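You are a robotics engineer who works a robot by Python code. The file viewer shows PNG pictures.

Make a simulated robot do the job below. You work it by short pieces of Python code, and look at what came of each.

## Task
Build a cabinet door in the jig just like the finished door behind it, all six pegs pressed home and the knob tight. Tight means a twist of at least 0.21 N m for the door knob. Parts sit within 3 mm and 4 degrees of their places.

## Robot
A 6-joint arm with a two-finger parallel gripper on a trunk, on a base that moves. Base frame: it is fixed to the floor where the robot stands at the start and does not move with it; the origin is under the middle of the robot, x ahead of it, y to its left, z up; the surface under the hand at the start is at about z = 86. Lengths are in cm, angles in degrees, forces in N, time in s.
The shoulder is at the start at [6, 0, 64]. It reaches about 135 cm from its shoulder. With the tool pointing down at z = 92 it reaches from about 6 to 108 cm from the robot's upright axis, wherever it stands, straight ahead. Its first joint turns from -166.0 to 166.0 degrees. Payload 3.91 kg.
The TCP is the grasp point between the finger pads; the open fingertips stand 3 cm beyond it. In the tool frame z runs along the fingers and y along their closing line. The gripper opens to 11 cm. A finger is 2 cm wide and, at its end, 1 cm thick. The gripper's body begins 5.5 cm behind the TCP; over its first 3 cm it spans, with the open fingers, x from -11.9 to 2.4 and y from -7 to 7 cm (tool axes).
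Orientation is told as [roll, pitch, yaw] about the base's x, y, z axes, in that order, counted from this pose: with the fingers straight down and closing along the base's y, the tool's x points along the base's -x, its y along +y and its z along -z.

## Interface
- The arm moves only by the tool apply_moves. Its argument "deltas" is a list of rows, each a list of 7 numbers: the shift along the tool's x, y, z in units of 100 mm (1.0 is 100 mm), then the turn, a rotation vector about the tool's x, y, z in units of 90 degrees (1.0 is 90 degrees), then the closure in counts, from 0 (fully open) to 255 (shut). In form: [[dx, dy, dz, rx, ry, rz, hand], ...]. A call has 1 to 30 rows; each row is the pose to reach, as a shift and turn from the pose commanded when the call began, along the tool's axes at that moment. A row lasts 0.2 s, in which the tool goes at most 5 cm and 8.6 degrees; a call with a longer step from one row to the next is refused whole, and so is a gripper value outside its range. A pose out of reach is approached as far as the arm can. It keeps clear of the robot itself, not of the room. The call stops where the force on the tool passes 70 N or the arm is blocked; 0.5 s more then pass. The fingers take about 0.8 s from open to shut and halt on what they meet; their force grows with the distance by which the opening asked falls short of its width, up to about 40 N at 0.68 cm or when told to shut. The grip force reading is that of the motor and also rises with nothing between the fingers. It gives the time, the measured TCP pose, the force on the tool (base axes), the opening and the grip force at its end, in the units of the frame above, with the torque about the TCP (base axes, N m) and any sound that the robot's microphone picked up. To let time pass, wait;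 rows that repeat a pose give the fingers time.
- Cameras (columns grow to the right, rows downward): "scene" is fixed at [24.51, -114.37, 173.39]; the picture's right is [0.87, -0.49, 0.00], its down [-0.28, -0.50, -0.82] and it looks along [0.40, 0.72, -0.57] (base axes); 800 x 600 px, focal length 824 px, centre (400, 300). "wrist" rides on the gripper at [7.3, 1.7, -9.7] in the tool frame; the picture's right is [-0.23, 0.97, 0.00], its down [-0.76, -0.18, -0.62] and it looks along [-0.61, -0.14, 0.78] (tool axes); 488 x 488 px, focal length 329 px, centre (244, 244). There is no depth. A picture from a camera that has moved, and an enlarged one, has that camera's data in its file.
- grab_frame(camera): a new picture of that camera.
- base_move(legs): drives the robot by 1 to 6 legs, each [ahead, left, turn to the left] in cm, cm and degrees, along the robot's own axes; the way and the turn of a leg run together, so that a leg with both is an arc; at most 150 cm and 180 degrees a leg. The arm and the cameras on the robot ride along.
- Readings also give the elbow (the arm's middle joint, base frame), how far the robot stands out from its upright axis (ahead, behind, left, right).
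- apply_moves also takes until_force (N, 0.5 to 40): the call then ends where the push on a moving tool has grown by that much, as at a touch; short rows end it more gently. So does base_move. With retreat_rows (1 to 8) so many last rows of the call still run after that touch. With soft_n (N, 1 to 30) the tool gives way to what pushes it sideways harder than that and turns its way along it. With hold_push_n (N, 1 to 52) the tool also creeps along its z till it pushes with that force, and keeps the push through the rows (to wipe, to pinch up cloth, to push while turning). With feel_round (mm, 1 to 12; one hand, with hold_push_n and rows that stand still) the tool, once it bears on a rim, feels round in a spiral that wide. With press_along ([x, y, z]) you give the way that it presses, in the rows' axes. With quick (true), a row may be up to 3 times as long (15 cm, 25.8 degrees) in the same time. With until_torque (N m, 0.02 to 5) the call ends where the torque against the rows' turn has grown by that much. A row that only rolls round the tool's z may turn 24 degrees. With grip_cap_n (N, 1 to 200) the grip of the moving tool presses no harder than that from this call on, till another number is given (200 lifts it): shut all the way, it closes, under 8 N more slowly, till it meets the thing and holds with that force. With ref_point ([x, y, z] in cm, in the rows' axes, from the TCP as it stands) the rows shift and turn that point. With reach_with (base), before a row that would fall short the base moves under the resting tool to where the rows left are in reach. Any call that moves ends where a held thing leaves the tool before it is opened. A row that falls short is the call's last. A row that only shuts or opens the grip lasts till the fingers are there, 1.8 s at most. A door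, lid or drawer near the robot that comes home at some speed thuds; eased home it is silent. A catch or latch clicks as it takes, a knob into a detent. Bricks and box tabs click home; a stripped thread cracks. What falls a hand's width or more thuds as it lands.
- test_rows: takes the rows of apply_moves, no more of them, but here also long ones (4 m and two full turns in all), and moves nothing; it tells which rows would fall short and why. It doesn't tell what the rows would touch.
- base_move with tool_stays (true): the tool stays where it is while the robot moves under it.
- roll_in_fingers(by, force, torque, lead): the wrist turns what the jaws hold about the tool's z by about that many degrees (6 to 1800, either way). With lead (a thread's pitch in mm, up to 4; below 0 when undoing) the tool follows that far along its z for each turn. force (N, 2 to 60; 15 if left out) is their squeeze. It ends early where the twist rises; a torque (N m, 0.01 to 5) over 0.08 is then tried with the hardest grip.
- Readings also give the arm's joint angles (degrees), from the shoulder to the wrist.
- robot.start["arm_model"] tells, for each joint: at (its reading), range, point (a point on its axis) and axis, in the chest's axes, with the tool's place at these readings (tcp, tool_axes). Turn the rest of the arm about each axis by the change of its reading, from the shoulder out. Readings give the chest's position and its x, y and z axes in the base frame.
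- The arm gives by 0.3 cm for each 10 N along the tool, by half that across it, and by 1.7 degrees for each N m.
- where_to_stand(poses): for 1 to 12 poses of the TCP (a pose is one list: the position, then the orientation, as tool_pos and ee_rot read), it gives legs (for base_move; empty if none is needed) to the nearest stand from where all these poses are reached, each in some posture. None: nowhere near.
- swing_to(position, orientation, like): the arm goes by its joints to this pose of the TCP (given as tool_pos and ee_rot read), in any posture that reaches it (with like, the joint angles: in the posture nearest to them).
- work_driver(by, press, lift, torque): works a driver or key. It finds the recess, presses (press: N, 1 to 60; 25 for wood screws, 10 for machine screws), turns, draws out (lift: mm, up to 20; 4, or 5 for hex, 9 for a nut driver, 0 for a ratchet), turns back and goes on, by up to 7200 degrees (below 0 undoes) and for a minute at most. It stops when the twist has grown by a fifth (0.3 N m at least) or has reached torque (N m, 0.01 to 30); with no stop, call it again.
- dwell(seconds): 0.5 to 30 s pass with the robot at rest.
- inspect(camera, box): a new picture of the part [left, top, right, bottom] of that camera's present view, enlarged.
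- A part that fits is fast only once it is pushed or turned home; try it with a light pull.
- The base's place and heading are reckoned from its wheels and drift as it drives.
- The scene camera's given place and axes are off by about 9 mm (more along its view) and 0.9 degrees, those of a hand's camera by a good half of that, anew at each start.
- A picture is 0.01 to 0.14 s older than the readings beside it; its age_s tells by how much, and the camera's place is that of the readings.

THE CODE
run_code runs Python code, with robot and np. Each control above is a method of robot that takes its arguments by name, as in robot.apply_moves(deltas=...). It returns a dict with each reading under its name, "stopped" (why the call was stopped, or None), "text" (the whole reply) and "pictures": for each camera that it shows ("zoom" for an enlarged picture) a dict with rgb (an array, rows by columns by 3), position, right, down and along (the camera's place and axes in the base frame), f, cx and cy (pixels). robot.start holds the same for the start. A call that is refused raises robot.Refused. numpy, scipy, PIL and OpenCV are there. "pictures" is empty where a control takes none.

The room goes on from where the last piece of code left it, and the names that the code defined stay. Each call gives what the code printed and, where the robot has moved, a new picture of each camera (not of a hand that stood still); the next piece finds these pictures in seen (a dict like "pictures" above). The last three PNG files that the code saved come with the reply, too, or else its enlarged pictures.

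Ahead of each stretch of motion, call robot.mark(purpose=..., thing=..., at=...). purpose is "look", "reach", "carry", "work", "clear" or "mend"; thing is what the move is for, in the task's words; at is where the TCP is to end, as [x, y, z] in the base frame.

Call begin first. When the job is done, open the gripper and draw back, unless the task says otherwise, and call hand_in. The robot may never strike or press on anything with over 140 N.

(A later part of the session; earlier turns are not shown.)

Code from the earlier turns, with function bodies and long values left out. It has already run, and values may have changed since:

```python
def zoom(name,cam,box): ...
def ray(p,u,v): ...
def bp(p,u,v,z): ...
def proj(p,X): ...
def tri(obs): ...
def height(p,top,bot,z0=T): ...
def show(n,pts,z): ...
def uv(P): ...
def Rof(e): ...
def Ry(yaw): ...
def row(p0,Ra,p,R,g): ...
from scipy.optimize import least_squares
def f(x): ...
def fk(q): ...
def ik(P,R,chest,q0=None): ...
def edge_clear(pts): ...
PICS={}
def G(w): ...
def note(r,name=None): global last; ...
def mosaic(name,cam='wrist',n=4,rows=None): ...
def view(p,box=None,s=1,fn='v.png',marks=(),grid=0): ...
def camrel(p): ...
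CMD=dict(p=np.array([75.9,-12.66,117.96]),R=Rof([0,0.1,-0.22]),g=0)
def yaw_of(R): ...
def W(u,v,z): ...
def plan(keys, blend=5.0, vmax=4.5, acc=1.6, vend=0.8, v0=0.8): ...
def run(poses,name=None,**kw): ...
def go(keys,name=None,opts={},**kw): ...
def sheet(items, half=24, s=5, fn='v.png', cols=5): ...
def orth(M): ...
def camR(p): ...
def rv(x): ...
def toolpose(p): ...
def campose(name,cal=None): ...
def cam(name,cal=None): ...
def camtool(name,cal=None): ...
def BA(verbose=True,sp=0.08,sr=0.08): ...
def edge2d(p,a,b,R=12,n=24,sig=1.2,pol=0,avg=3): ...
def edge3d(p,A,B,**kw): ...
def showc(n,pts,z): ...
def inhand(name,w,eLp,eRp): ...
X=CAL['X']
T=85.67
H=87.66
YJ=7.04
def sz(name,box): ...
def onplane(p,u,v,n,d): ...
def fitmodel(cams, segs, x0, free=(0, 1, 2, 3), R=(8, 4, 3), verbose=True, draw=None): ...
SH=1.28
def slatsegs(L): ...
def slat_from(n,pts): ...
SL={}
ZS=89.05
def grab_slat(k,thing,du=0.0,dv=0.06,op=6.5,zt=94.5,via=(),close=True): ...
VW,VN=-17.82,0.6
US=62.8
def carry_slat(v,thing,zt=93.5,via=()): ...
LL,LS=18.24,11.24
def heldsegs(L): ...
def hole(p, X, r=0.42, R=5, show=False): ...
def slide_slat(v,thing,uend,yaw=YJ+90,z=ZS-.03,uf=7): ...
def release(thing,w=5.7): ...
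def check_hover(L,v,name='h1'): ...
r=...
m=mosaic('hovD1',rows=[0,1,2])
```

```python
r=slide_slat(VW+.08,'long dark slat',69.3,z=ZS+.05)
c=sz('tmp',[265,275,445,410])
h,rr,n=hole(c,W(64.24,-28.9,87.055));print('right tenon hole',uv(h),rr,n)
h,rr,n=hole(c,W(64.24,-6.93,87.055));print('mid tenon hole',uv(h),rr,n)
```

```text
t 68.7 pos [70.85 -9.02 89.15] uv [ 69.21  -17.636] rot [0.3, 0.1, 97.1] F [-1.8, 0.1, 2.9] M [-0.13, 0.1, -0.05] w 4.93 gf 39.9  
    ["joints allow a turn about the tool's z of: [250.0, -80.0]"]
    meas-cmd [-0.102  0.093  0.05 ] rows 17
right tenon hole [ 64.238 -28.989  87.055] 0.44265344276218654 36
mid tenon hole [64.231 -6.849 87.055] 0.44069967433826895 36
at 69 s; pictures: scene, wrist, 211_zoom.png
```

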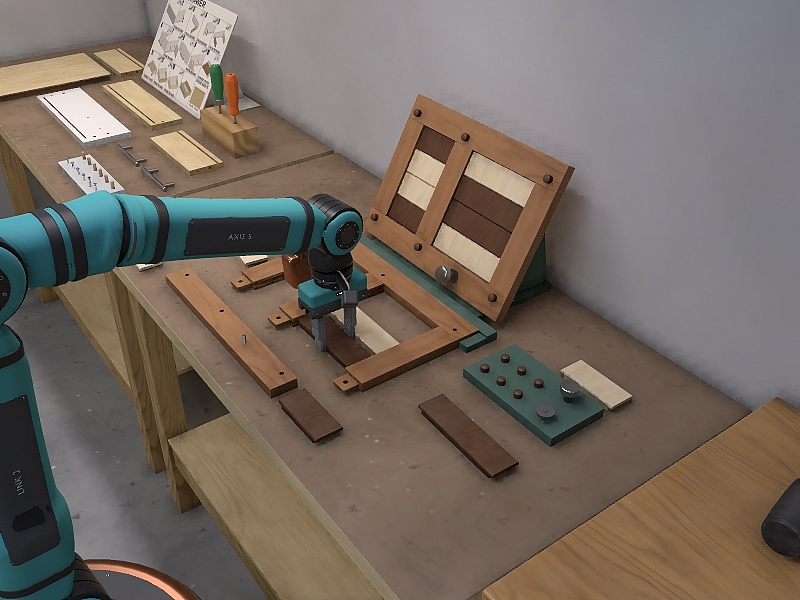

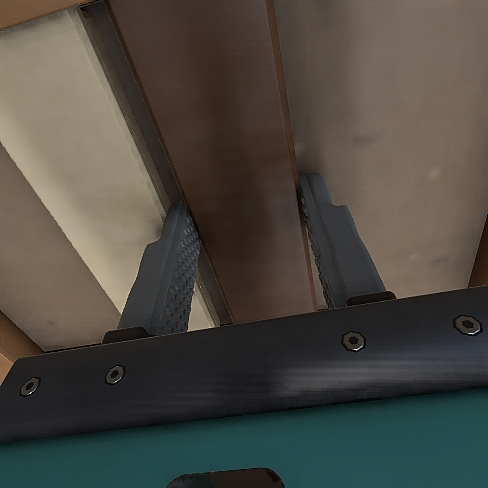

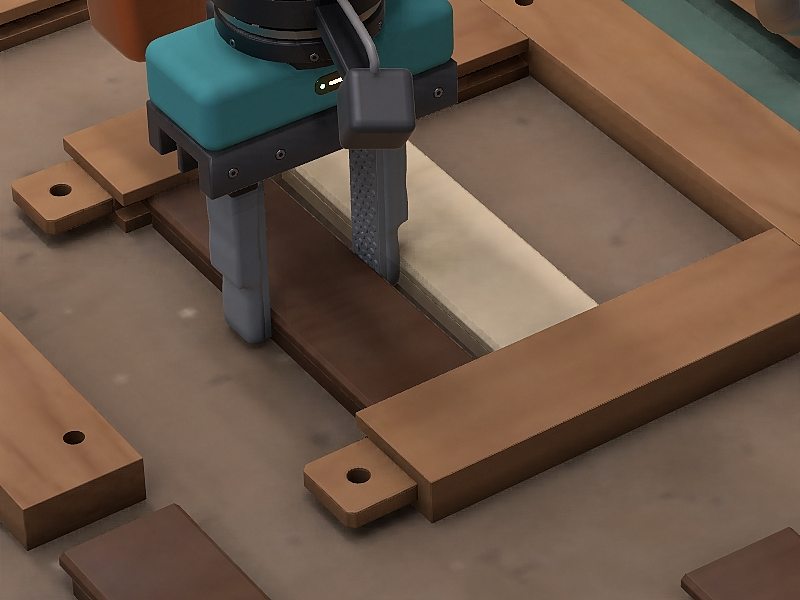

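```python
def hand_z(name,L):
    m=mosaic(name,rows=[0,1,2]);m['cmd']=CMD['p'].copy()
    ct=camtool(name);e=[edge3d(ct,[xa,s*2.47,2.15],[-5,s*2.47,2.15],R=14) for s,xa in((-1,5 if L<12 else 7.5),(1,5 if L<12 else 6.5))]
    def f(x):
        Rm=rv([0,x[2],x[3]]);o=np.array([0,x[0],x[1]]);r=[]
        for ee,s in zip(e,(-1,1)):
            a,b=proj(ct,o+Rm@[-5,s*2.47,0]),proj(ct,o+Rm@[5,s*2.47,0]);d=(b-a)/np.linalg.norm(b-a);r.append((ee-a)@np.array([-d[1],d[0]]))
        return np.concatenate(r)
    s=least_squares(f,[0,2.1,0,0]);print(name,'y,z,pitch,yaw',s.x,np.std(s.fun),[len(k) for k in e],'pose-cmd',toolpose(m)[0]-CMD['p']);return s.x
release('long dark slat')
r=grab_slat('D2','long dark slat',du=-.15)
if abs(r['width']-4.94)<.1:
    r=carry_slat(VW+.03,'long dark slat')
    ih=hand_z('hovD2',LL)
    xs=check_hover(LL,VW)
    ct=camtool('hovD2');print(hole(ct,bp(ct,1586,372,2.55),R=10))
```

```text
t 70.2 pos [70.95 -9.18 89.16] uv [ 69.29  -17.807] rot [0.0, 0.1, 97.1] F [-0.2, -0.4, -0.6] M [-0.03, 0.0, -0.04] w 5.7 gf 0.0  
    ['mean force: [0.47, 0.04, 0.55]', "joints allow a turn about the tool's z of: [250.0, -80.0]"]
    meas-cmd [-0.002 -0.067  0.06 ] rows 1
t 74.5 pos [ 78.08 -39.93  88.97] uv [ 72.597 -49.199] rot [0.1, -0.2, 95.4] F [0.3, -1.1, 1.9] M [-0.09, -0.06, 0.01] w 4.92 gf 39.7  
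    ['mean force: [-0.11, -0.01, 0.62]', "joints allow a turn about the tool's z of: [280.0, -60.0]"]
    meas-cmd [ 0.032  0.065 -0.08 ] rows 15
t 78.1 pos [64.59 -9.75 90.28] uv [ 62.908 -17.593] rot [0.0, 0.1, 97.1] F [0.0, -0.4, -1.8] M [0.02, -0.02, 0.01] w 4.92 gf 39.8  
    ["joints allow a turn about the tool's z of: [250.0, -90.0]"]
    meas-cmd [0.083 0.209 0.03 ] rows 13
hovD2 y,z,pitch,yaw [-0.01   2.124  0.331  0.103] 0.18753499871882676 [13, 21] pose-cmd [ 0.098  0.083 -0.061]
fit [ 62.92  -17.881  86.87    0.555] res [((1.3), 15), ((-0.8), 16), ((-0.2), 16), ((0.2), 16)]
(array([3.757, 6.443, 2.55 ]), np.float64(0.40721723150929073), 36)
at 78 s; pictures: scene, wrist, a.png
```

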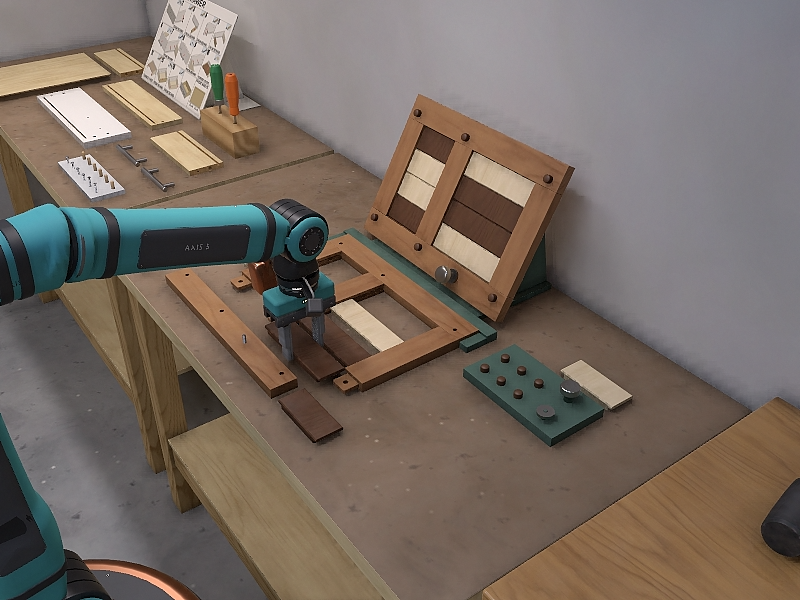

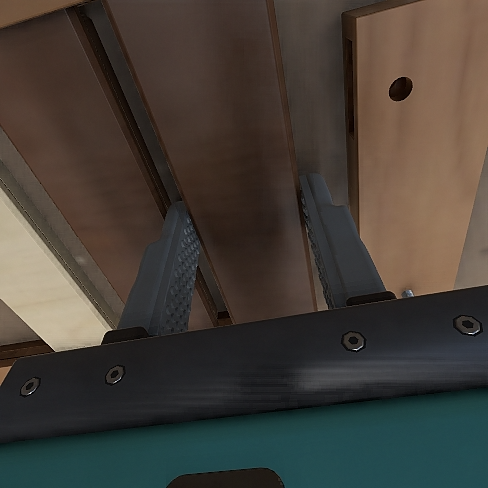

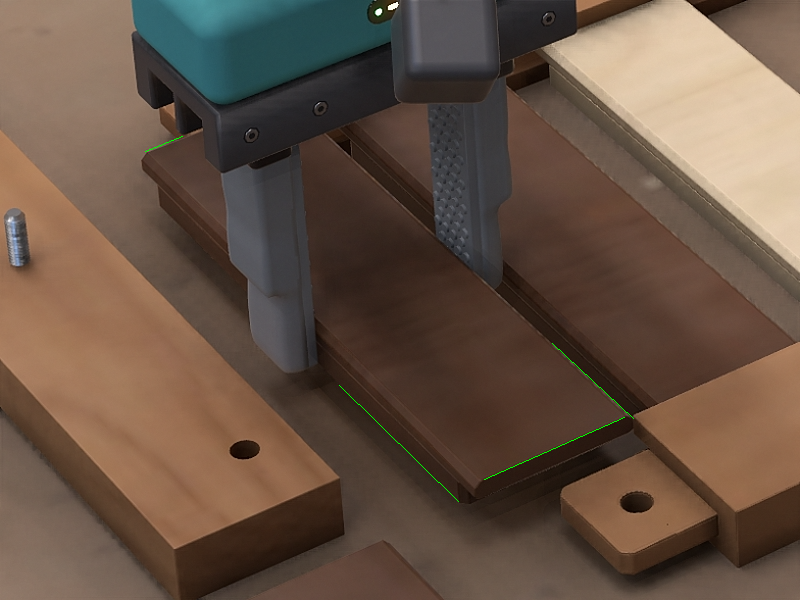

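```python
r=slide_slat(VW+.01,'long dark slat',69.3,yaw=YJ+89.9,z=ZS-.02)
c=sz('tmp',[225,245,445,410]);view(c,fn='b.png')
for nm,v in [('right',-28.9),('mid',-6.9),('left',8.0)]:
    h,rr,n=hole(c,W(64.24,v,87.055));print(nm,'tenon hole',uv(h),rr,n)
```

```text
t 82.0 pos [70.85 -9.18 88.89] uv [ 69.191 -17.794] rot [0.1, -0.1, 97.2] F [-0.3, 0.0, 1.2] M [0.13, 0.06, 0.02] w 4.92 gf 39.7  
    ["joints allow a turn about the tool's z of: [250.0, -80.0]"]
    meas-cmd [-0.11   0.002 -0.14 ] rows 17
right tenon hole [ 64.235 -29.003  87.055] 0.44413364251888515 36
mid tenon hole [64.231 -6.826 87.055] 0.44185330977979925 36
left tenon hole [64.231  8.009 87.055] 0.44284459627160916 36
at 82 s; pictures: scene, wrist, b.png
```

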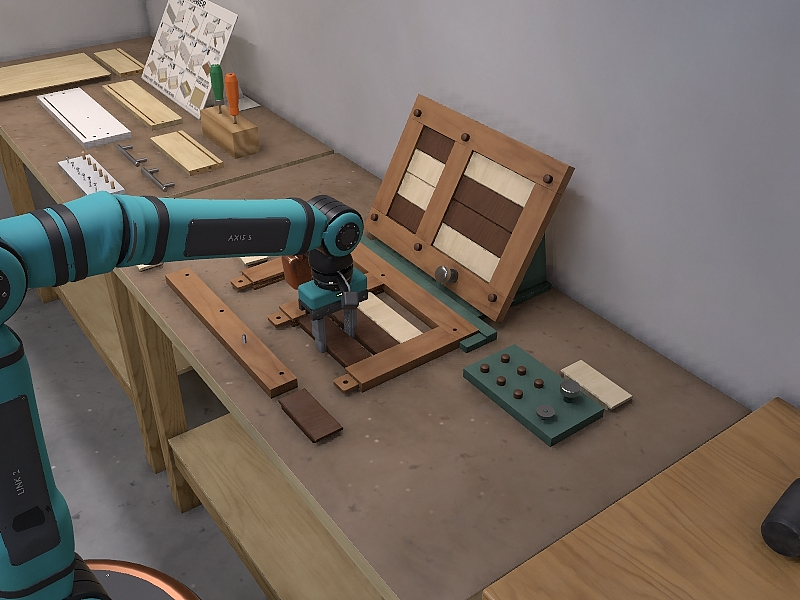

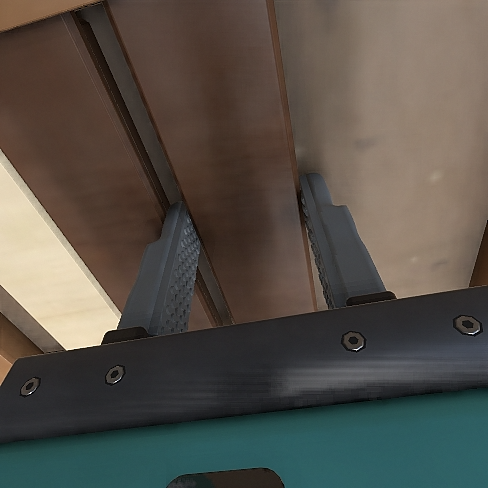

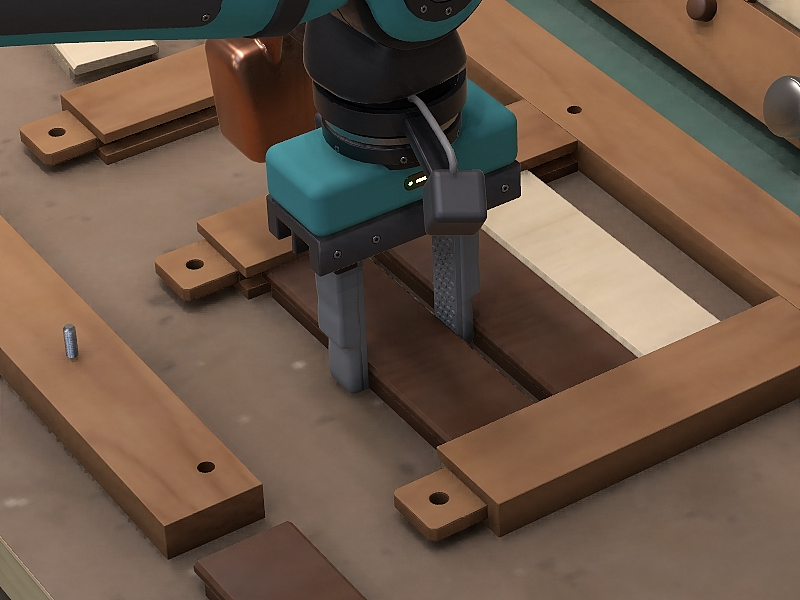

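```python
release('long dark slat')
r=grab_slat('d1','short dark slat',du=-.25)
VN=0.66
if abs(r['width']-4.94)<.1:
    r=carry_slat(VN,'short dark slat')
    ih=hand_z('hovd1',LS)
    view(PICS['hovd1'],[0,0,1952,1464],.6,'b.png')
    xs=check_hover(LS,VN)
```

```text
t 82.5 pos [70.9  -9.22 88.87] uv [ 69.235 -17.84 ] rot [0.1, -0.1, 96.8] F [-0.1, 0.1, 0.2] M [0.04, 0.01, -0.01] w 5.69 gf 0.0  
    ['mean force: [-0.16, -0.42, 0.33]', "joints allow a turn about the tool's z of: [250.0, -80.0]"]
    meas-cmd [-0.06  -0.038 -0.16 ] rows 1
t 86.0 pos [ 58.78 -24.91  89.02] uv [ 55.284 -31.926] rot [0.2, 0.1, 97.3] F [-0.6, 0.3, -0.3] M [0.0, -0.05, 0.02] w 4.88 gf 39.5  
    ['mean force: [-0.12, 0.11, 0.37]', "joints allow a turn about the tool's z of: [270.0, -70.0]"]
    meas-cmd [-0.221 -0.133 -0.03 ] rows 13
t 89.1 pos [62.25  8.33 90.28] uv [62.802  0.638] rot [0.2, 0.1, 97.3] F [-0.6, -1.2, 0.0] M [-0.02, 0.01, 0.01] w 4.88 gf 40.1  
    ["joints allow a turn about the tool's z of: [230.0, -100.0]"]
    meas-cmd [ 0.004 -0.022  0.03 ] rows 13
hovd1 y,z,pitch,yaw [-0.007  2.146 -0.193 -0.024] 0.2549884910795535 [16, 19] pose-cmd [ 0.082 -0.063  0.017]
fit [62.956  0.792 86.87  -0.247] res [((-0.5), 11), ((0.3), 16), ((-0.6), 14), ((0.5), 16)]
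at 89 s; pictures: scene, wrist, b.png, a.png
```

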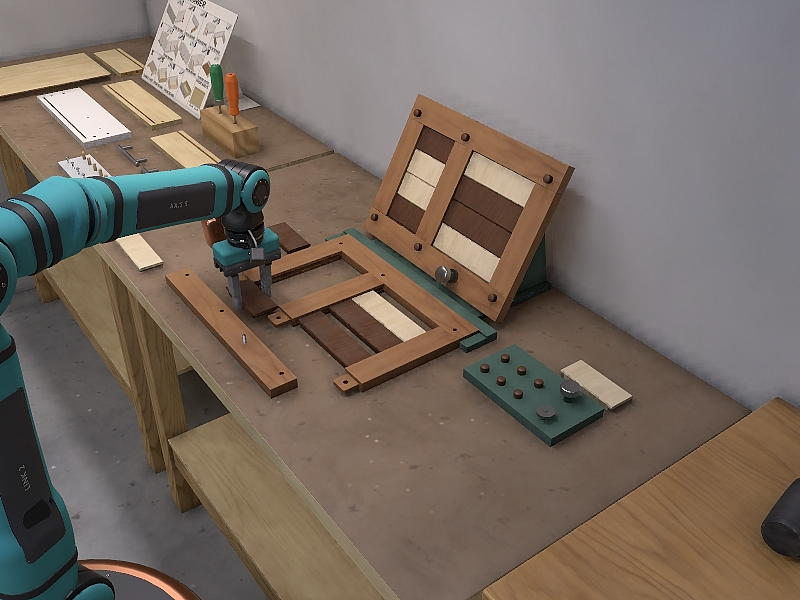

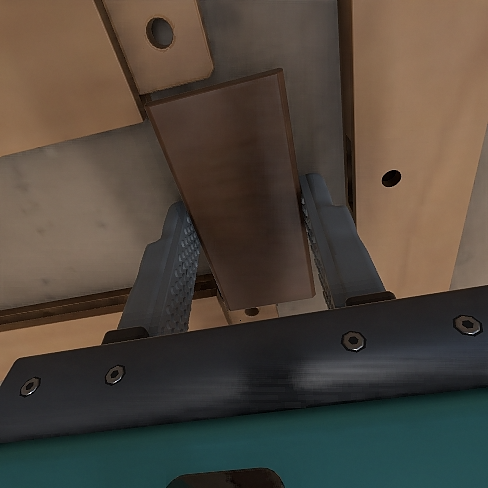

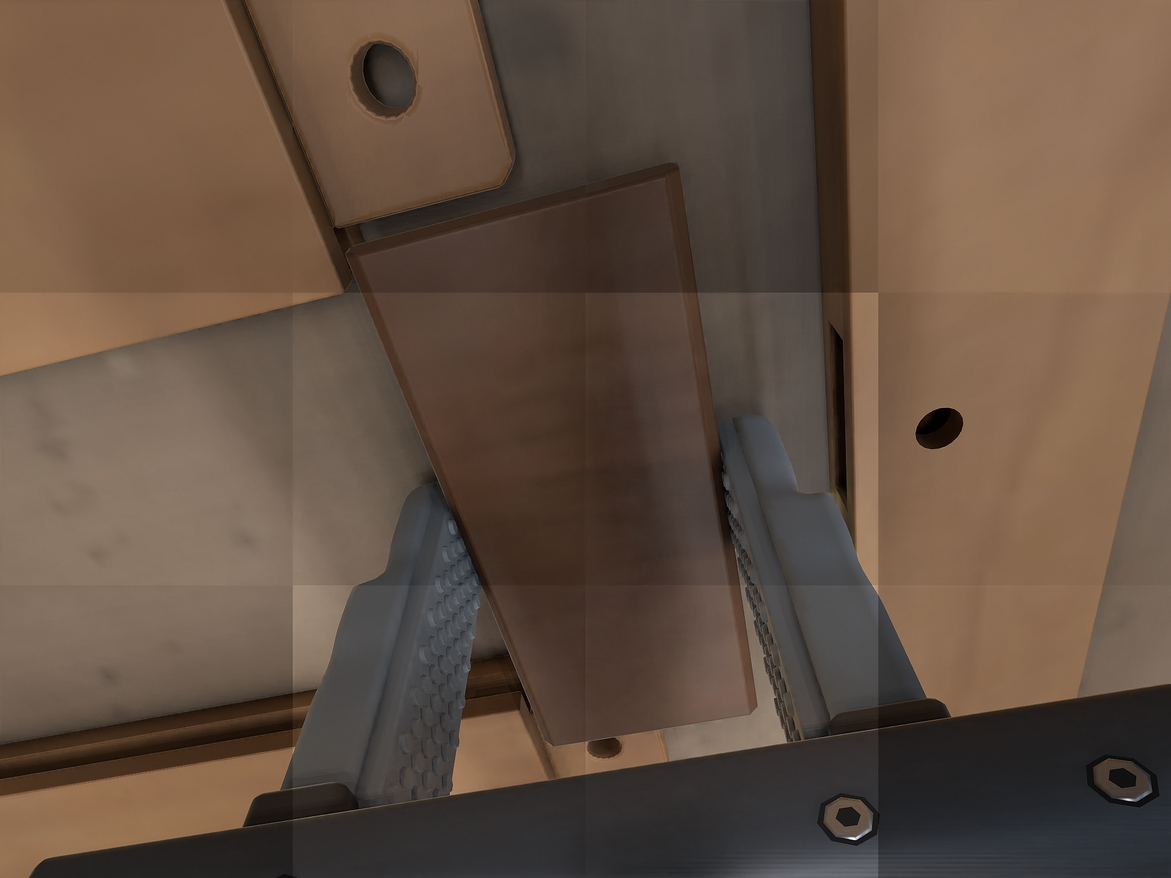

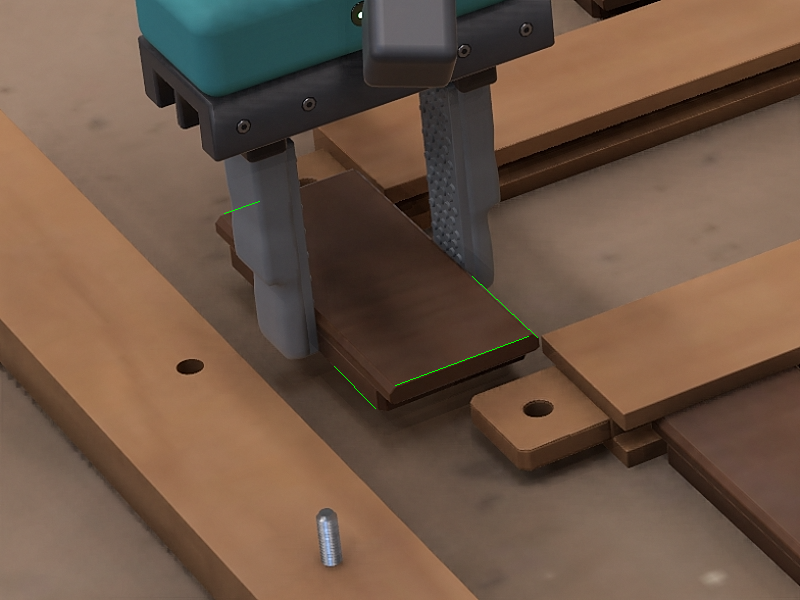

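```python
def xat(ct,a,b,z,R=10,pol=0):
    e=edge2d(ct,a,b,R=R,n=12,pol=pol);P=np.array([bp(ct,*k,z) for k in e]);f=np.polyfit(P[:,1],P[:,0],1);return P[:,0].mean(),np.degrees(f[0]),len(e)
def short_check(name,ih):
    ct=camtool(name);zt=ih[1]-.17;zc=CMD['p'][2]
    zT=zc-87.055;zH=zc-H
    out={}
    h1=hole(ct,[7.45,-1.45,zT],R=14,r=.44);out['midhole']=h1
    def e(x,y0,y1,z,R=10): return xat(ct,proj(ct,[x,y0,z]),proj(ct,[x,y1,z]),z,R)
    out['tenon']=e(h1[0][0]-1.68,-2.6,-.4,zT,R=8)
    out['near_end']=e(5.55,.5,2.2,zt+.58,R=22)
    out['far_end']=e(-5.68,-1.8,2,zt,R=10)
    out['mid_rail']=e(h1[0][0]-2.47,-7,-3.5,zH,R=10)
    out['left_rail']=e(h1[0][0]-12.4,-11,-7,zH,R=7)
    for k,v in out.items(): print(k,v)
    return out
o=short_check('hovd1',ih)
```

```text
midhole (array([ 7.335, -1.385,  3.195]), np.float64(0.4081001246181921), 18)
tenon (np.float64(5.598483446111029), np.float64(-0.13218018503001613), 10)
near_end (np.float64(5.421902500854411), np.float64(0.40862900256268025), 12)
far_end (np.float64(-5.802512120196752), np.float64(0.3360441323592481), 11)
mid_rail (np.float64(4.801334246090211), np.float64(-0.4680325456694334), 12)
left_rail (np.float64(-5.0617038899628675), np.float64(0.17836178045996434), 9)
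at 89 s; pictures: none, as the robot has not moved
```

```python
r=slide_slat(0.60,'short dark slat',69.3,yaw=YJ+89.95,z=ZS-.03)
c=sz('tmp',[205,235,365,355]);view(c,fn='b.png')
for nm,v in [('mid',-6.9)]:
    h,rr,n=hole(c,W(64.24,v,87.055));print(nm,'tenon hole',uv(h),rr,n)
```

```text
t 93.1 pos [68.54  9.02 89.02] uv [69.129  0.552] rot [0.2, 0.1, 97.3] F [0.0, 0.9, -0.2] M [-0.02, -0.01, -0.01] w 4.88 gf 40.1  
    ["joints allow a turn about the tool's z of: [230.0, -100.0]"]
    meas-cmd [-0.164 -0.069  0.   ] rows 17
mid tenon hole [64.237 -6.92  87.055] 0.44319245770216525 36
at 93 s; pictures: scene, wrist, b.png
```

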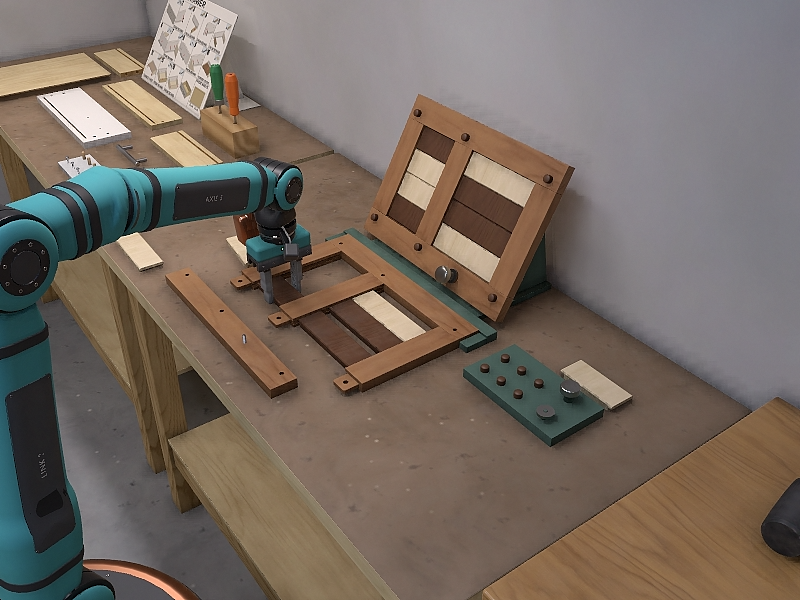

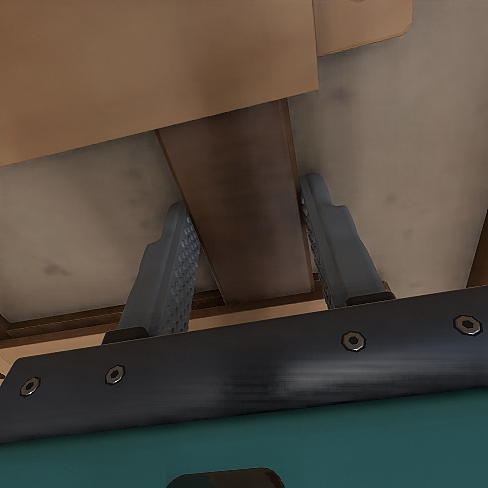

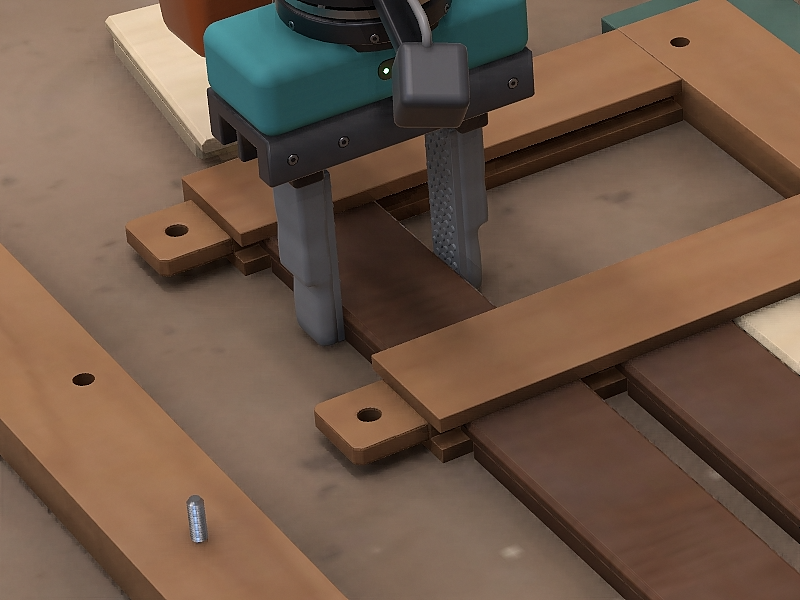

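```python
release('short dark slat')
r=grab_slat('l1','short light slat',du=.05,dv=.12)
if abs(r['width']-4.92)<.12:
    r=carry_slat(0.6,'short light slat',zt=92.5)
    ih=hand_z('hovl1',LS)
    o=short_check('hovl1',ih)
    view(PICS['hovl1'],[0,0,1952,1464],.5,'b.png')
```

```text
t 93.7 pos [68.68  9.09 88.96] uv [69.276  0.604] rot [0.2, 0.1, 96.7] F [-0.4, 0.7, 1.0] M [0.01, -0.01, 0.01] w 5.67 gf 0.0  
    ['mean force: [-0.2, 0.23, 0.58]', "joints allow a turn about the tool's z of: [230.0, -100.0]"]
    meas-cmd [-0.024  0.001 -0.06 ] rows 1
t 97.0 pos [68.27 27.57 89.04] uv [71.134 18.995] rot [-0.1, 0.1, 90.6] F [-0.8, 0.8, 2.1] M [-0.09, 0.01, -0.04] w 4.85 gf 39.5  
    ['mean force: [0.07, 0.01, 1.49]', "joints allow a turn about the tool's z of: [220.0, -120.0]"]
    meas-cmd [-0.096 -0.078 -0.01 ] rows 12
t 99.6 pos [62.23  8.26 90.05] uv [62.773  0.571] rot [0.1, 0.3, 97.0] F [1.1, -0.7, -0.4] M [-0.01, -0.05, -0.01] w 4.85 gf 39.7  
    ["joints allow a turn about the tool's z of: [230.0, -100.0]"]
    meas-cmd [-0.023 -0.032 -0.2  ] rows 10
hovl1 y,z,pitch,yaw [-0.008  2.133 -0.137  0.098] 0.09163983769600113 [19, 20] pose-cmd [-0.015 -0.065 -0.207]
midhole (array([ 7.378, -1.419,  3.195]), np.float64(0.3871134973268825), 18)
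tenon (np.float64(5.647019122261839), np.float64(0.03914825022047035), 6)
near_end (np.float64(5.397808608989283), np.float64(-0.0801934874557901), 12)
far_end (np.float64(-5.862260657577957), np.float64(0.1608956036595053), 12)
mid_rail (np.float64(4.878428845937485), np.float64(-1.817557164195669), 4)
left_rail (np.float64(-4.90256707908381), np.float64(-0.135729984181667), 7)
at 100 s; pictures: scene, wrist, b.png
```

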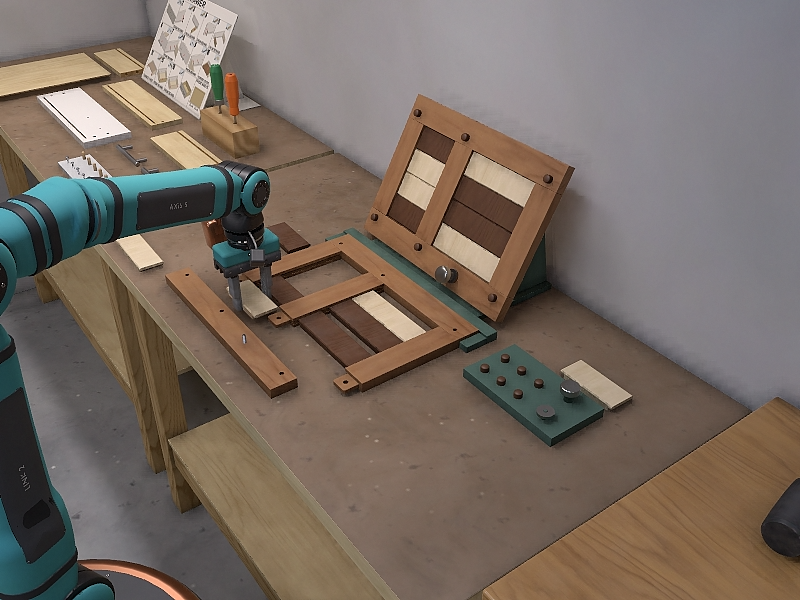

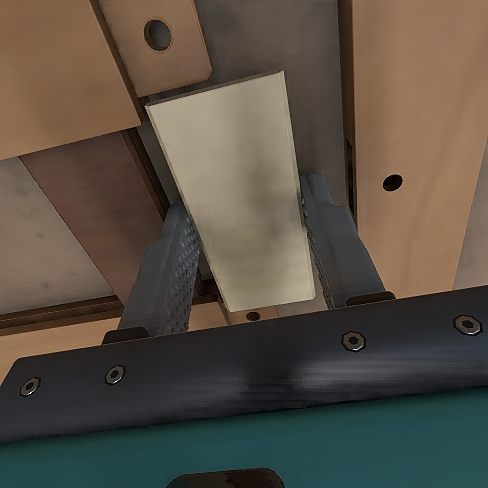

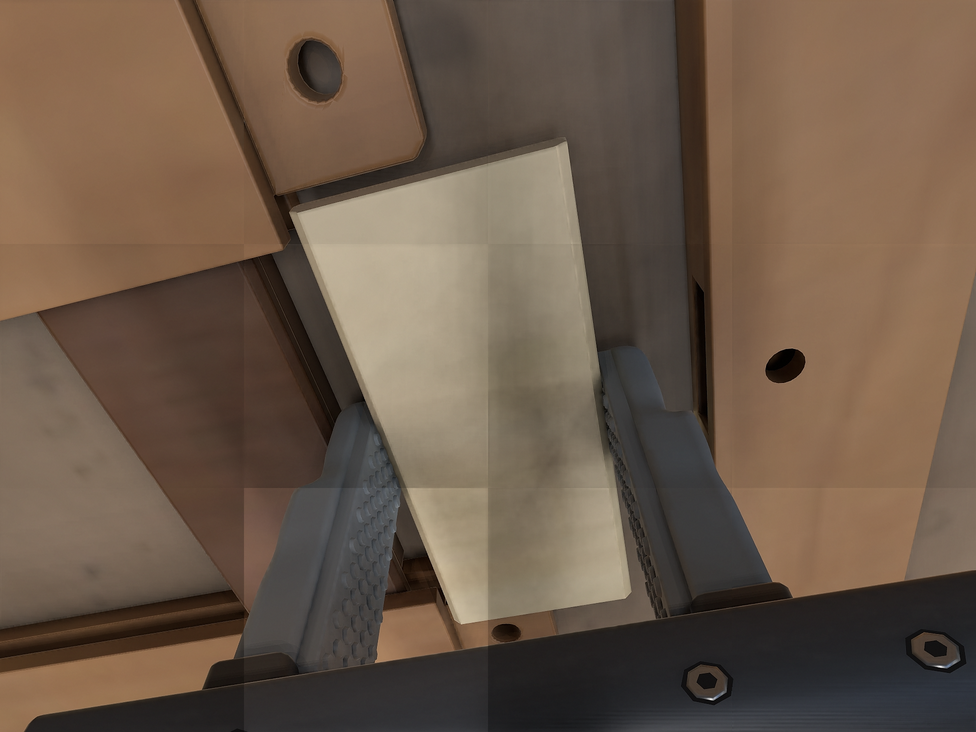

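```python
for n in ['hovd1','hovl1']:
    ct=camtool(n)
    for z in [3.0,3.2]:
        a=hole(ct,bp(ct,635,137,z),R=10,r=.44);b=hole(ct,bp(ct,1012,1262 if n=='hovl1' else 1245,z),R=6,r=.44);s=hole(ct,bp(ct,1570,730 if n=='hovl1' else 713,z-.6),R=8,r=.4)
        print(n,z,a,b,s,'spacing',a[0][0]-b[0][0])
sheet([(PICS['hovl1'],635,137,'near'),(PICS['hovl1'],1012,1262,'far')],half=80,s=3,cols=2,fn='a.png')
```

```text
hovd1 3.0 (array([ 7.26 , -1.303,  3.   ]), np.float64(0.447016390113142), 35) (array([-7.353, -1.375,  3.   ]), np.float64(0.4285435043169631), 30) (array([0.291, 6.223, 2.4  ]), np.float64(0.39617762808274964), 36) spacing 14.613733549053165
hovd1 3.2 (array([ 7.249, -1.349,  3.2  ]), np.float64(0.4539673334262488), 35) (array([-7.59 , -1.422,  3.2  ]), np.float64(0.4355307798671508), 30) (array([0.166, 6.296, 2.6  ]), np.float64(0.40251350349513876), 36) spacing 14.839722943912319
hovl1 3.0 (array([ 7.214, -1.408,  3.   ]), np.float64(0.45110479455916996), 35) (array([-7.817, -1.41 ,  3.   ]), np.float64(0.4495615001106159), 36) (array([0.07 , 6.282, 2.4  ]), np.float64(0.40340112862088734), 36) spacing 15.031534791240027
hovl1 3.2 (array([ 7.237, -1.346,  3.2  ]), np.float64(0.37163215336300476), 31) (array([-8.062, -1.457,  3.2  ]), np.float64(0.45588176135870273), 36) (array([-0.058,  6.356,  2.6  ]), np.float64(0.4099919325231104), 36) spacing 15.29859138009688
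at 100 s; pictures: a.png
```

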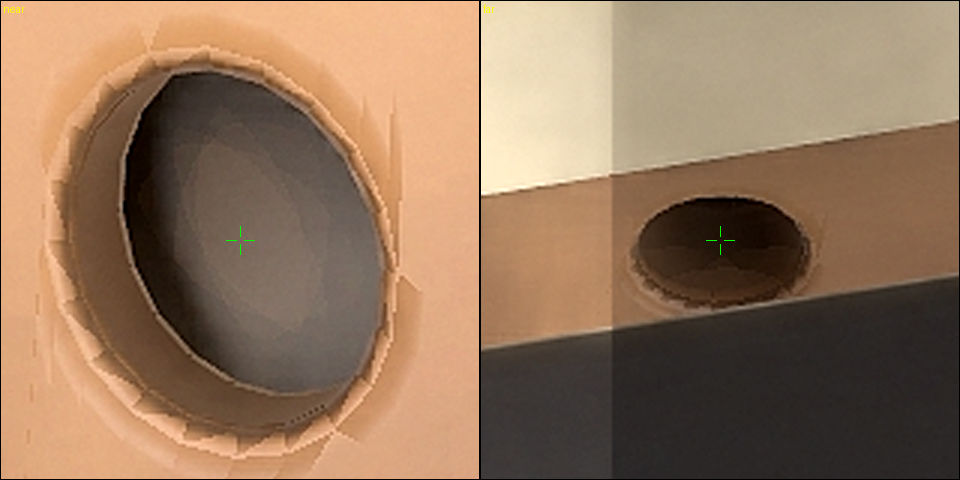

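```python
r=slide_slat(0.62,'short light slat',69.3,yaw=YJ+90,z=ZS+.03)
c=sz('tmp',[205,235,365,355]);view(c,fn='b.png')
for nm,v in [('mid',-6.9),('left',8.0)]:
    h,rr,n=hole(c,W(64.24,v,87.055));print(nm,'tenon hole',uv(h),rr,n)
print(SL['l2'], uv(X['t2']),uv(X['t3']))
```

```text
t 103.6 pos [68.57  9.16 89.04] uv [69.176  0.687] rot [0.0, 0.3, 97.0] F [0.3, -0.5, -1.3] M [-0.05, 0.02, 0.04] w 4.85 gf 39.8  
    ["joints allow a turn about the tool's z of: [230.0, -100.0]"]
    meas-cmd [-0.132  0.051 -0.04 ] rows 17
mid tenon hole [64.256 -6.91  87.055] 0.4468086603123269 36
left tenon hole [64.254  8.231 87.055] 0.4430607805680523 35
[ 97.272 -52.761  85.67   -0.586] [ 93.062 -37.841  87.492] [ 93.045 -58.251  87.488]
at 104 s; pictures: scene, wrist, b.png
```

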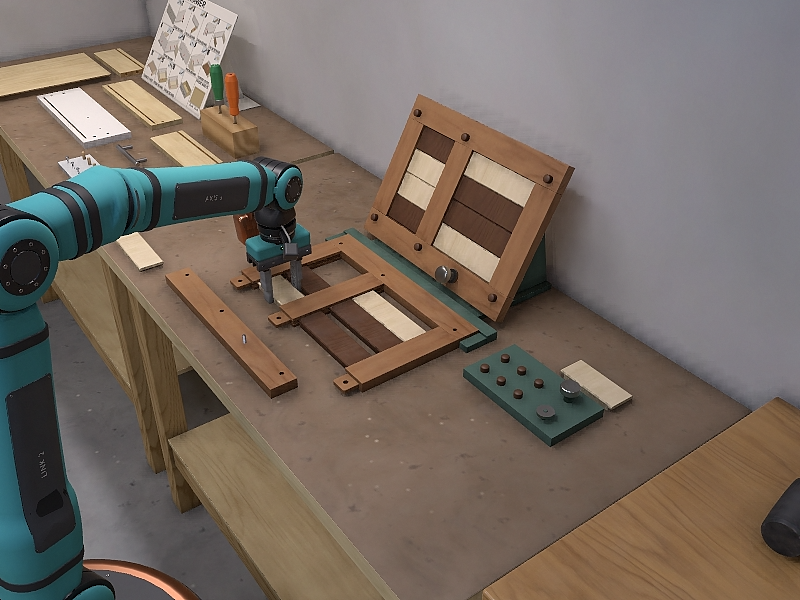

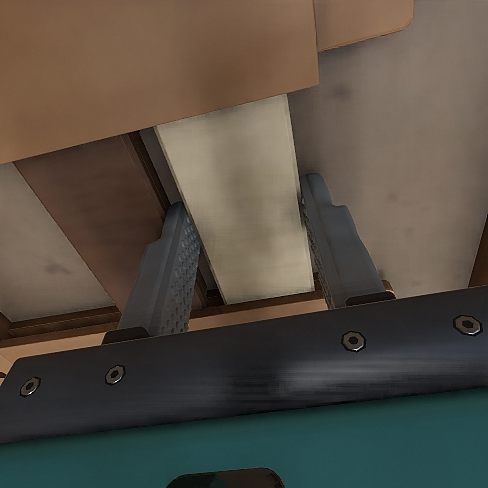

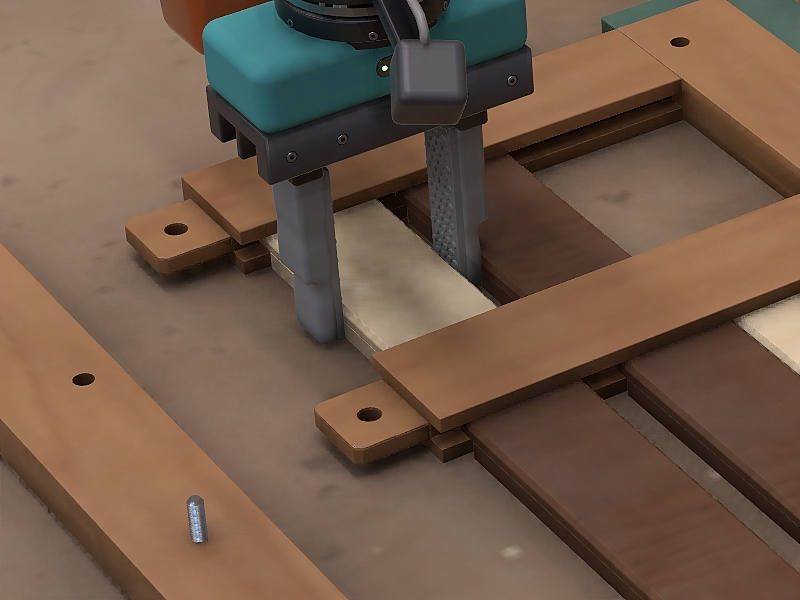

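```python
release('short light slat')
x=SL['l2'];yl2=YJ+90-0.8
robot.mark(purpose='reach',thing='short light slat',at=list(W(97.3,-52.7,ZS)))
r=go([(W(69.3,.62,96),None),(W(84,-45,96.5),None),(W(97.32,-52.7,96),yl2,G(5.9)),(W(97.32,-52.7,ZS+2.3),yl2)],blend=[3,10,2.2],vend=.4,acc=1.2)
m=mosaic('hovl2',rows=[0,1,2]);m['cmd']=CMD['p'].copy();print(toolpose(m)[0]-CMD['p'])
view(m,[0,0,1952,1464],.6)
```

```text
t 104.1 pos [68.71  9.2  89.01] uv [69.32   0.709] rot [0.1, 0.3, 97.0] F [-0.1, -0.2, 0.3] M [0.03, -0.01, -0.04] w 5.66 gf 0.1  
    ['mean force: [-0.18, -0.13, -0.85]', "joints allow a turn about the tool's z of: [230.0, -100.0]"]
    meas-cmd [ 0.008  0.091 -0.07 ] rows 1
t 109.2 pos [102.91 -40.61  91.35] uv [ 97.157 -52.917] rot [-0.2, 0.0, 96.2] F [0.0, -0.3, -0.2] M [0.01, 0.0, -0.02] w 5.89 gf 0.0  
    ["joints allow a turn about the tool's z of: [280.0, -60.0]"]
    meas-cmd [-0.135 -0.235  0.   ] rows 20
[-0.116 -0.192 -0.029]
at 109 s; pictures: scene, wrist, v.png
```

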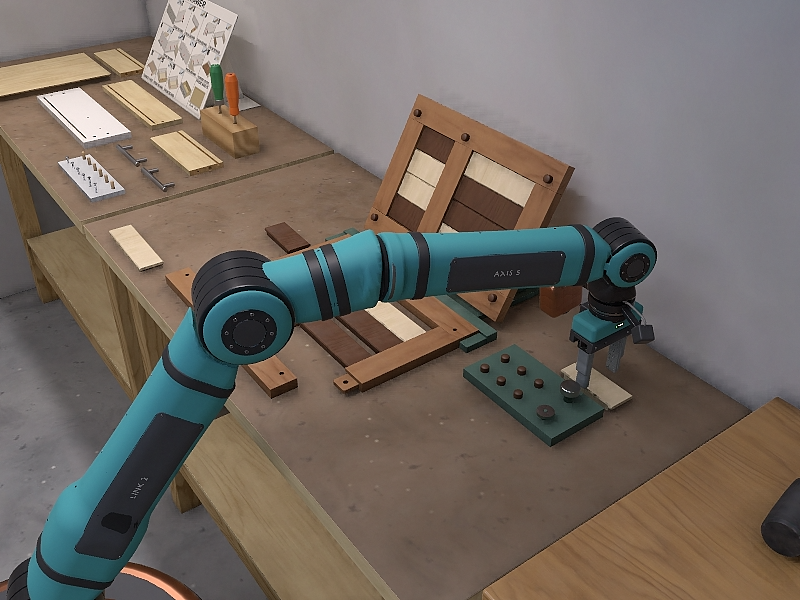

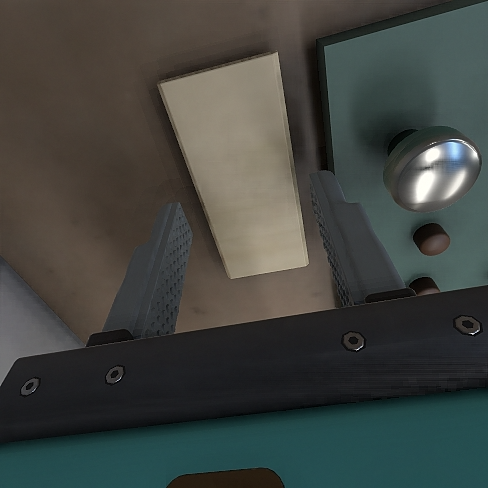

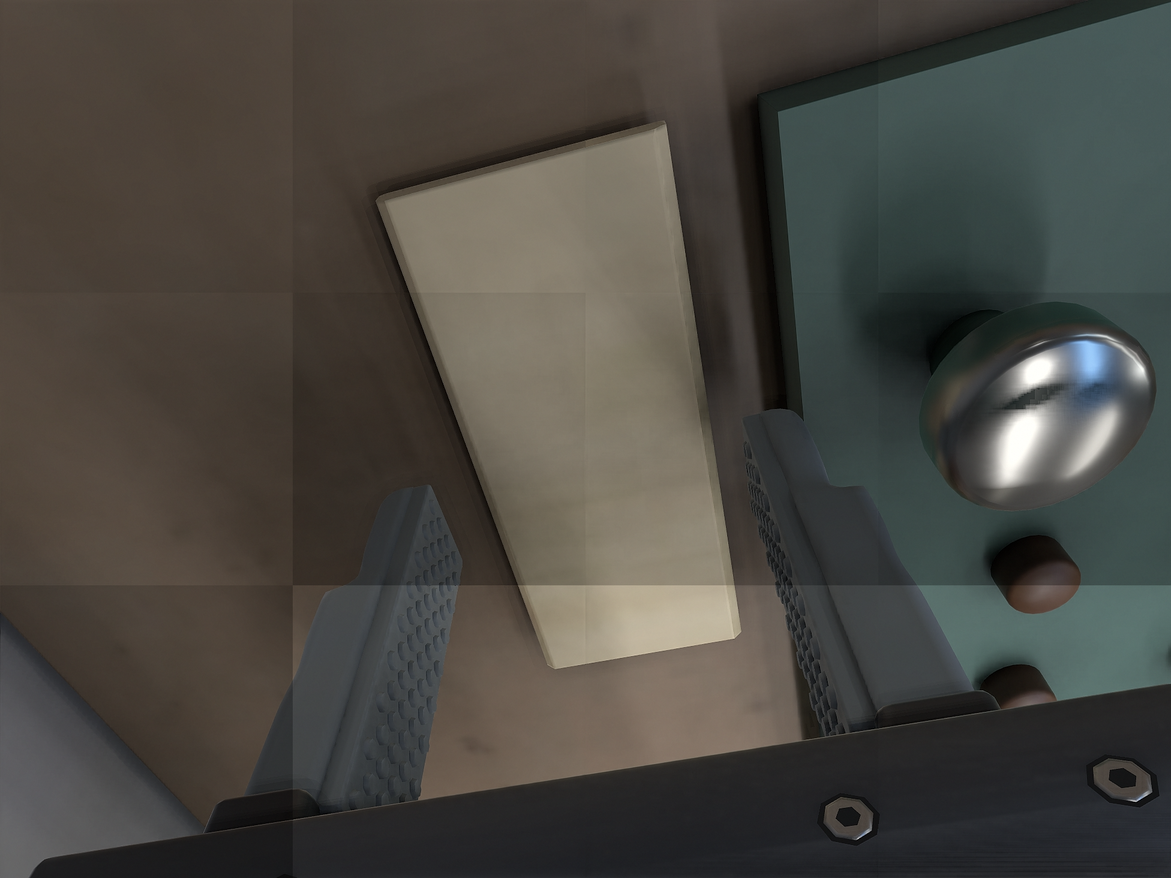

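```python
ct=camtool('hovl2');zt=91.32-(T+SH)
for q in [(385,203),(657,128),(735,638),(554,667)]: print(bp(ct,q[0]/.6,q[1]/.6,zt))
for q in [(778,111),(802,405)]: print('tray',bp(ct,q[0]/.6,q[1]/.6,91.32-87.49))
for q in [(744,416),(790,410),(802,418)]: print('finger',bp(ct,q[0]/.6,q[1]/.6,3.0))
```

```text
[ 5.553 -2.269  4.37 ]
[5.589 2.347 4.37 ]
[-5.668  2.301  4.37 ]
[-5.592 -2.273  4.37 ]
tray [5.481 4.14  3.83 ]
tray [0.525 4.193 3.83 ]
finger [0.999 3.015 3.   ]
finger [0.926 3.827 3.   ]
finger [0.718 4.026 3.   ]
at 109 s; pictures: none, as the robot has not moved
```

```python
R=CMD['R'];g=CMD['g']
r=run([(W(97.43,-52.68,z),R,g) for z in [ZS+1.9,ZS+1.4,ZS+.9,ZS+.45,ZS+.15,ZS+.03]],until_force=5)
if not r['stopped']:
    p=W(97.35,-52.68,ZS+.03)
    r=run([(p,R,255)])
    if abs(r['width']-4.9)<.12:
        r=carry_slat(0.68,'short light slat',zt=96.5,via=[(W(82,-45,96.5),None)])
        ih=hand_z('hovl2b',LS)
        view(PICS['hovl2b'],[0,0,1952,1464],.5,'b.png')
def short_check(name,ih,spacing):
    ct=camtool(name);zt=ih[1]-.17;z=CMD['p'][2]-87.055-.1
    for it in range(2):
        a=hole(ct,[7.25,-1.4,z],R=12,r=.45) if it==0 else hole(ct,bp(ct,*qa,z),R=6,r=.45)
        b=hole(ct,[a[0][0]-spacing,-1.4,z],R=12,r=.45) if it==0 else hole(ct,bp(ct,*qb,z),R=5,r=.45)
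        qa,qb=proj(ct,a[0]),proj(ct,b[0]);z+=(spacing-(a[0][0]-b[0][0]))/1.14
    def e(x,y0,y1,z,R=10): return xat(ct,proj(ct,[x,y0,z]),proj(ct,[x,y1,z]),z,R)
    ne=e(5.55,.5,2.2,zt+.58,R=25);fe=e(ne[0]-11.24,-1.8,2,zt,R=8)
    print('holes',a,b,'z',z,'ends',ne,fe)
    oc=bp(ct,*qa,z)[0]-spacing/2;sc=(ne[0]+fe[0])/2;print('opening centre x',oc,'slat centre x',sc,'-> v',uv(CMD['p'])[1]-(oc-sc),'hand z',z+87.055)
short_check('hovl2b',ih,15.14)
```

```text
t 110.8 pos [103.03 -40.36  89.2 ] uv [ 97.307 -52.683] rot [-0.2, 0.0, 96.2] F [0.1, 0.2, 0.0] M [0.04, 0.05, 0.01] w 5.89 gf 0.0  
    ["joints allow a turn about the tool's z of: [280.0, -60.0]"]
    meas-cmd [-0.122 -0.018  0.12 ] rows 6
t 111.8 pos [103.01 -40.35  89.11] uv [ 97.288 -52.671] rot [-0.1, 0.0, 96.2] F [-1.4, 0.7, 1.3] M [-0.04, -0.02, 0.0] w 4.88 gf 40.7  
    ["joints allow a turn about the tool's z of: [280.0, -60.0]"]
    meas-cmd [-0.063  0.001  0.03 ] rows 1
t 117.3 pos [62.29  8.44 90.23] uv [62.855  0.742] rot [0.0, -0.1, 97.1] F [0.4, 0.1, -1.0] M [-0.02, 0.01, -0.01] w 4.88 gf 40.2  
    ["joints allow a turn about the tool's z of: [230.0, -100.0]"]
    meas-cmd [ 0.047  0.068 -0.02 ] rows 22
hovl2b y,z,pitch,yaw [-0.01   2.26   0.25   0.005] 0.10678785579042926 [19, 20] pose-cmd [ 0.079  0.013 -0.012]
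holes (array([ 7.32 , -1.39 ,  3.261]), np.float64(0.4601948923443971), 36) (array([-7.823, -1.398,  3.261]), np.float64(0.4496486909115553), 36) z 3.2584690404959327 ends (np.float64(5.56993339722359), np.float64(-0.023823854882408017), 12) (np.float64(-5.559896882741483), np.float64(-0.09584948508627926), 12)
opening centre x -0.2498969562792137 slat centre x 0.005018257241053536 -> v 0.9349152135202661 hand z 90.31346904049595
at 117 s; pictures: scene, wrist, b.png
```

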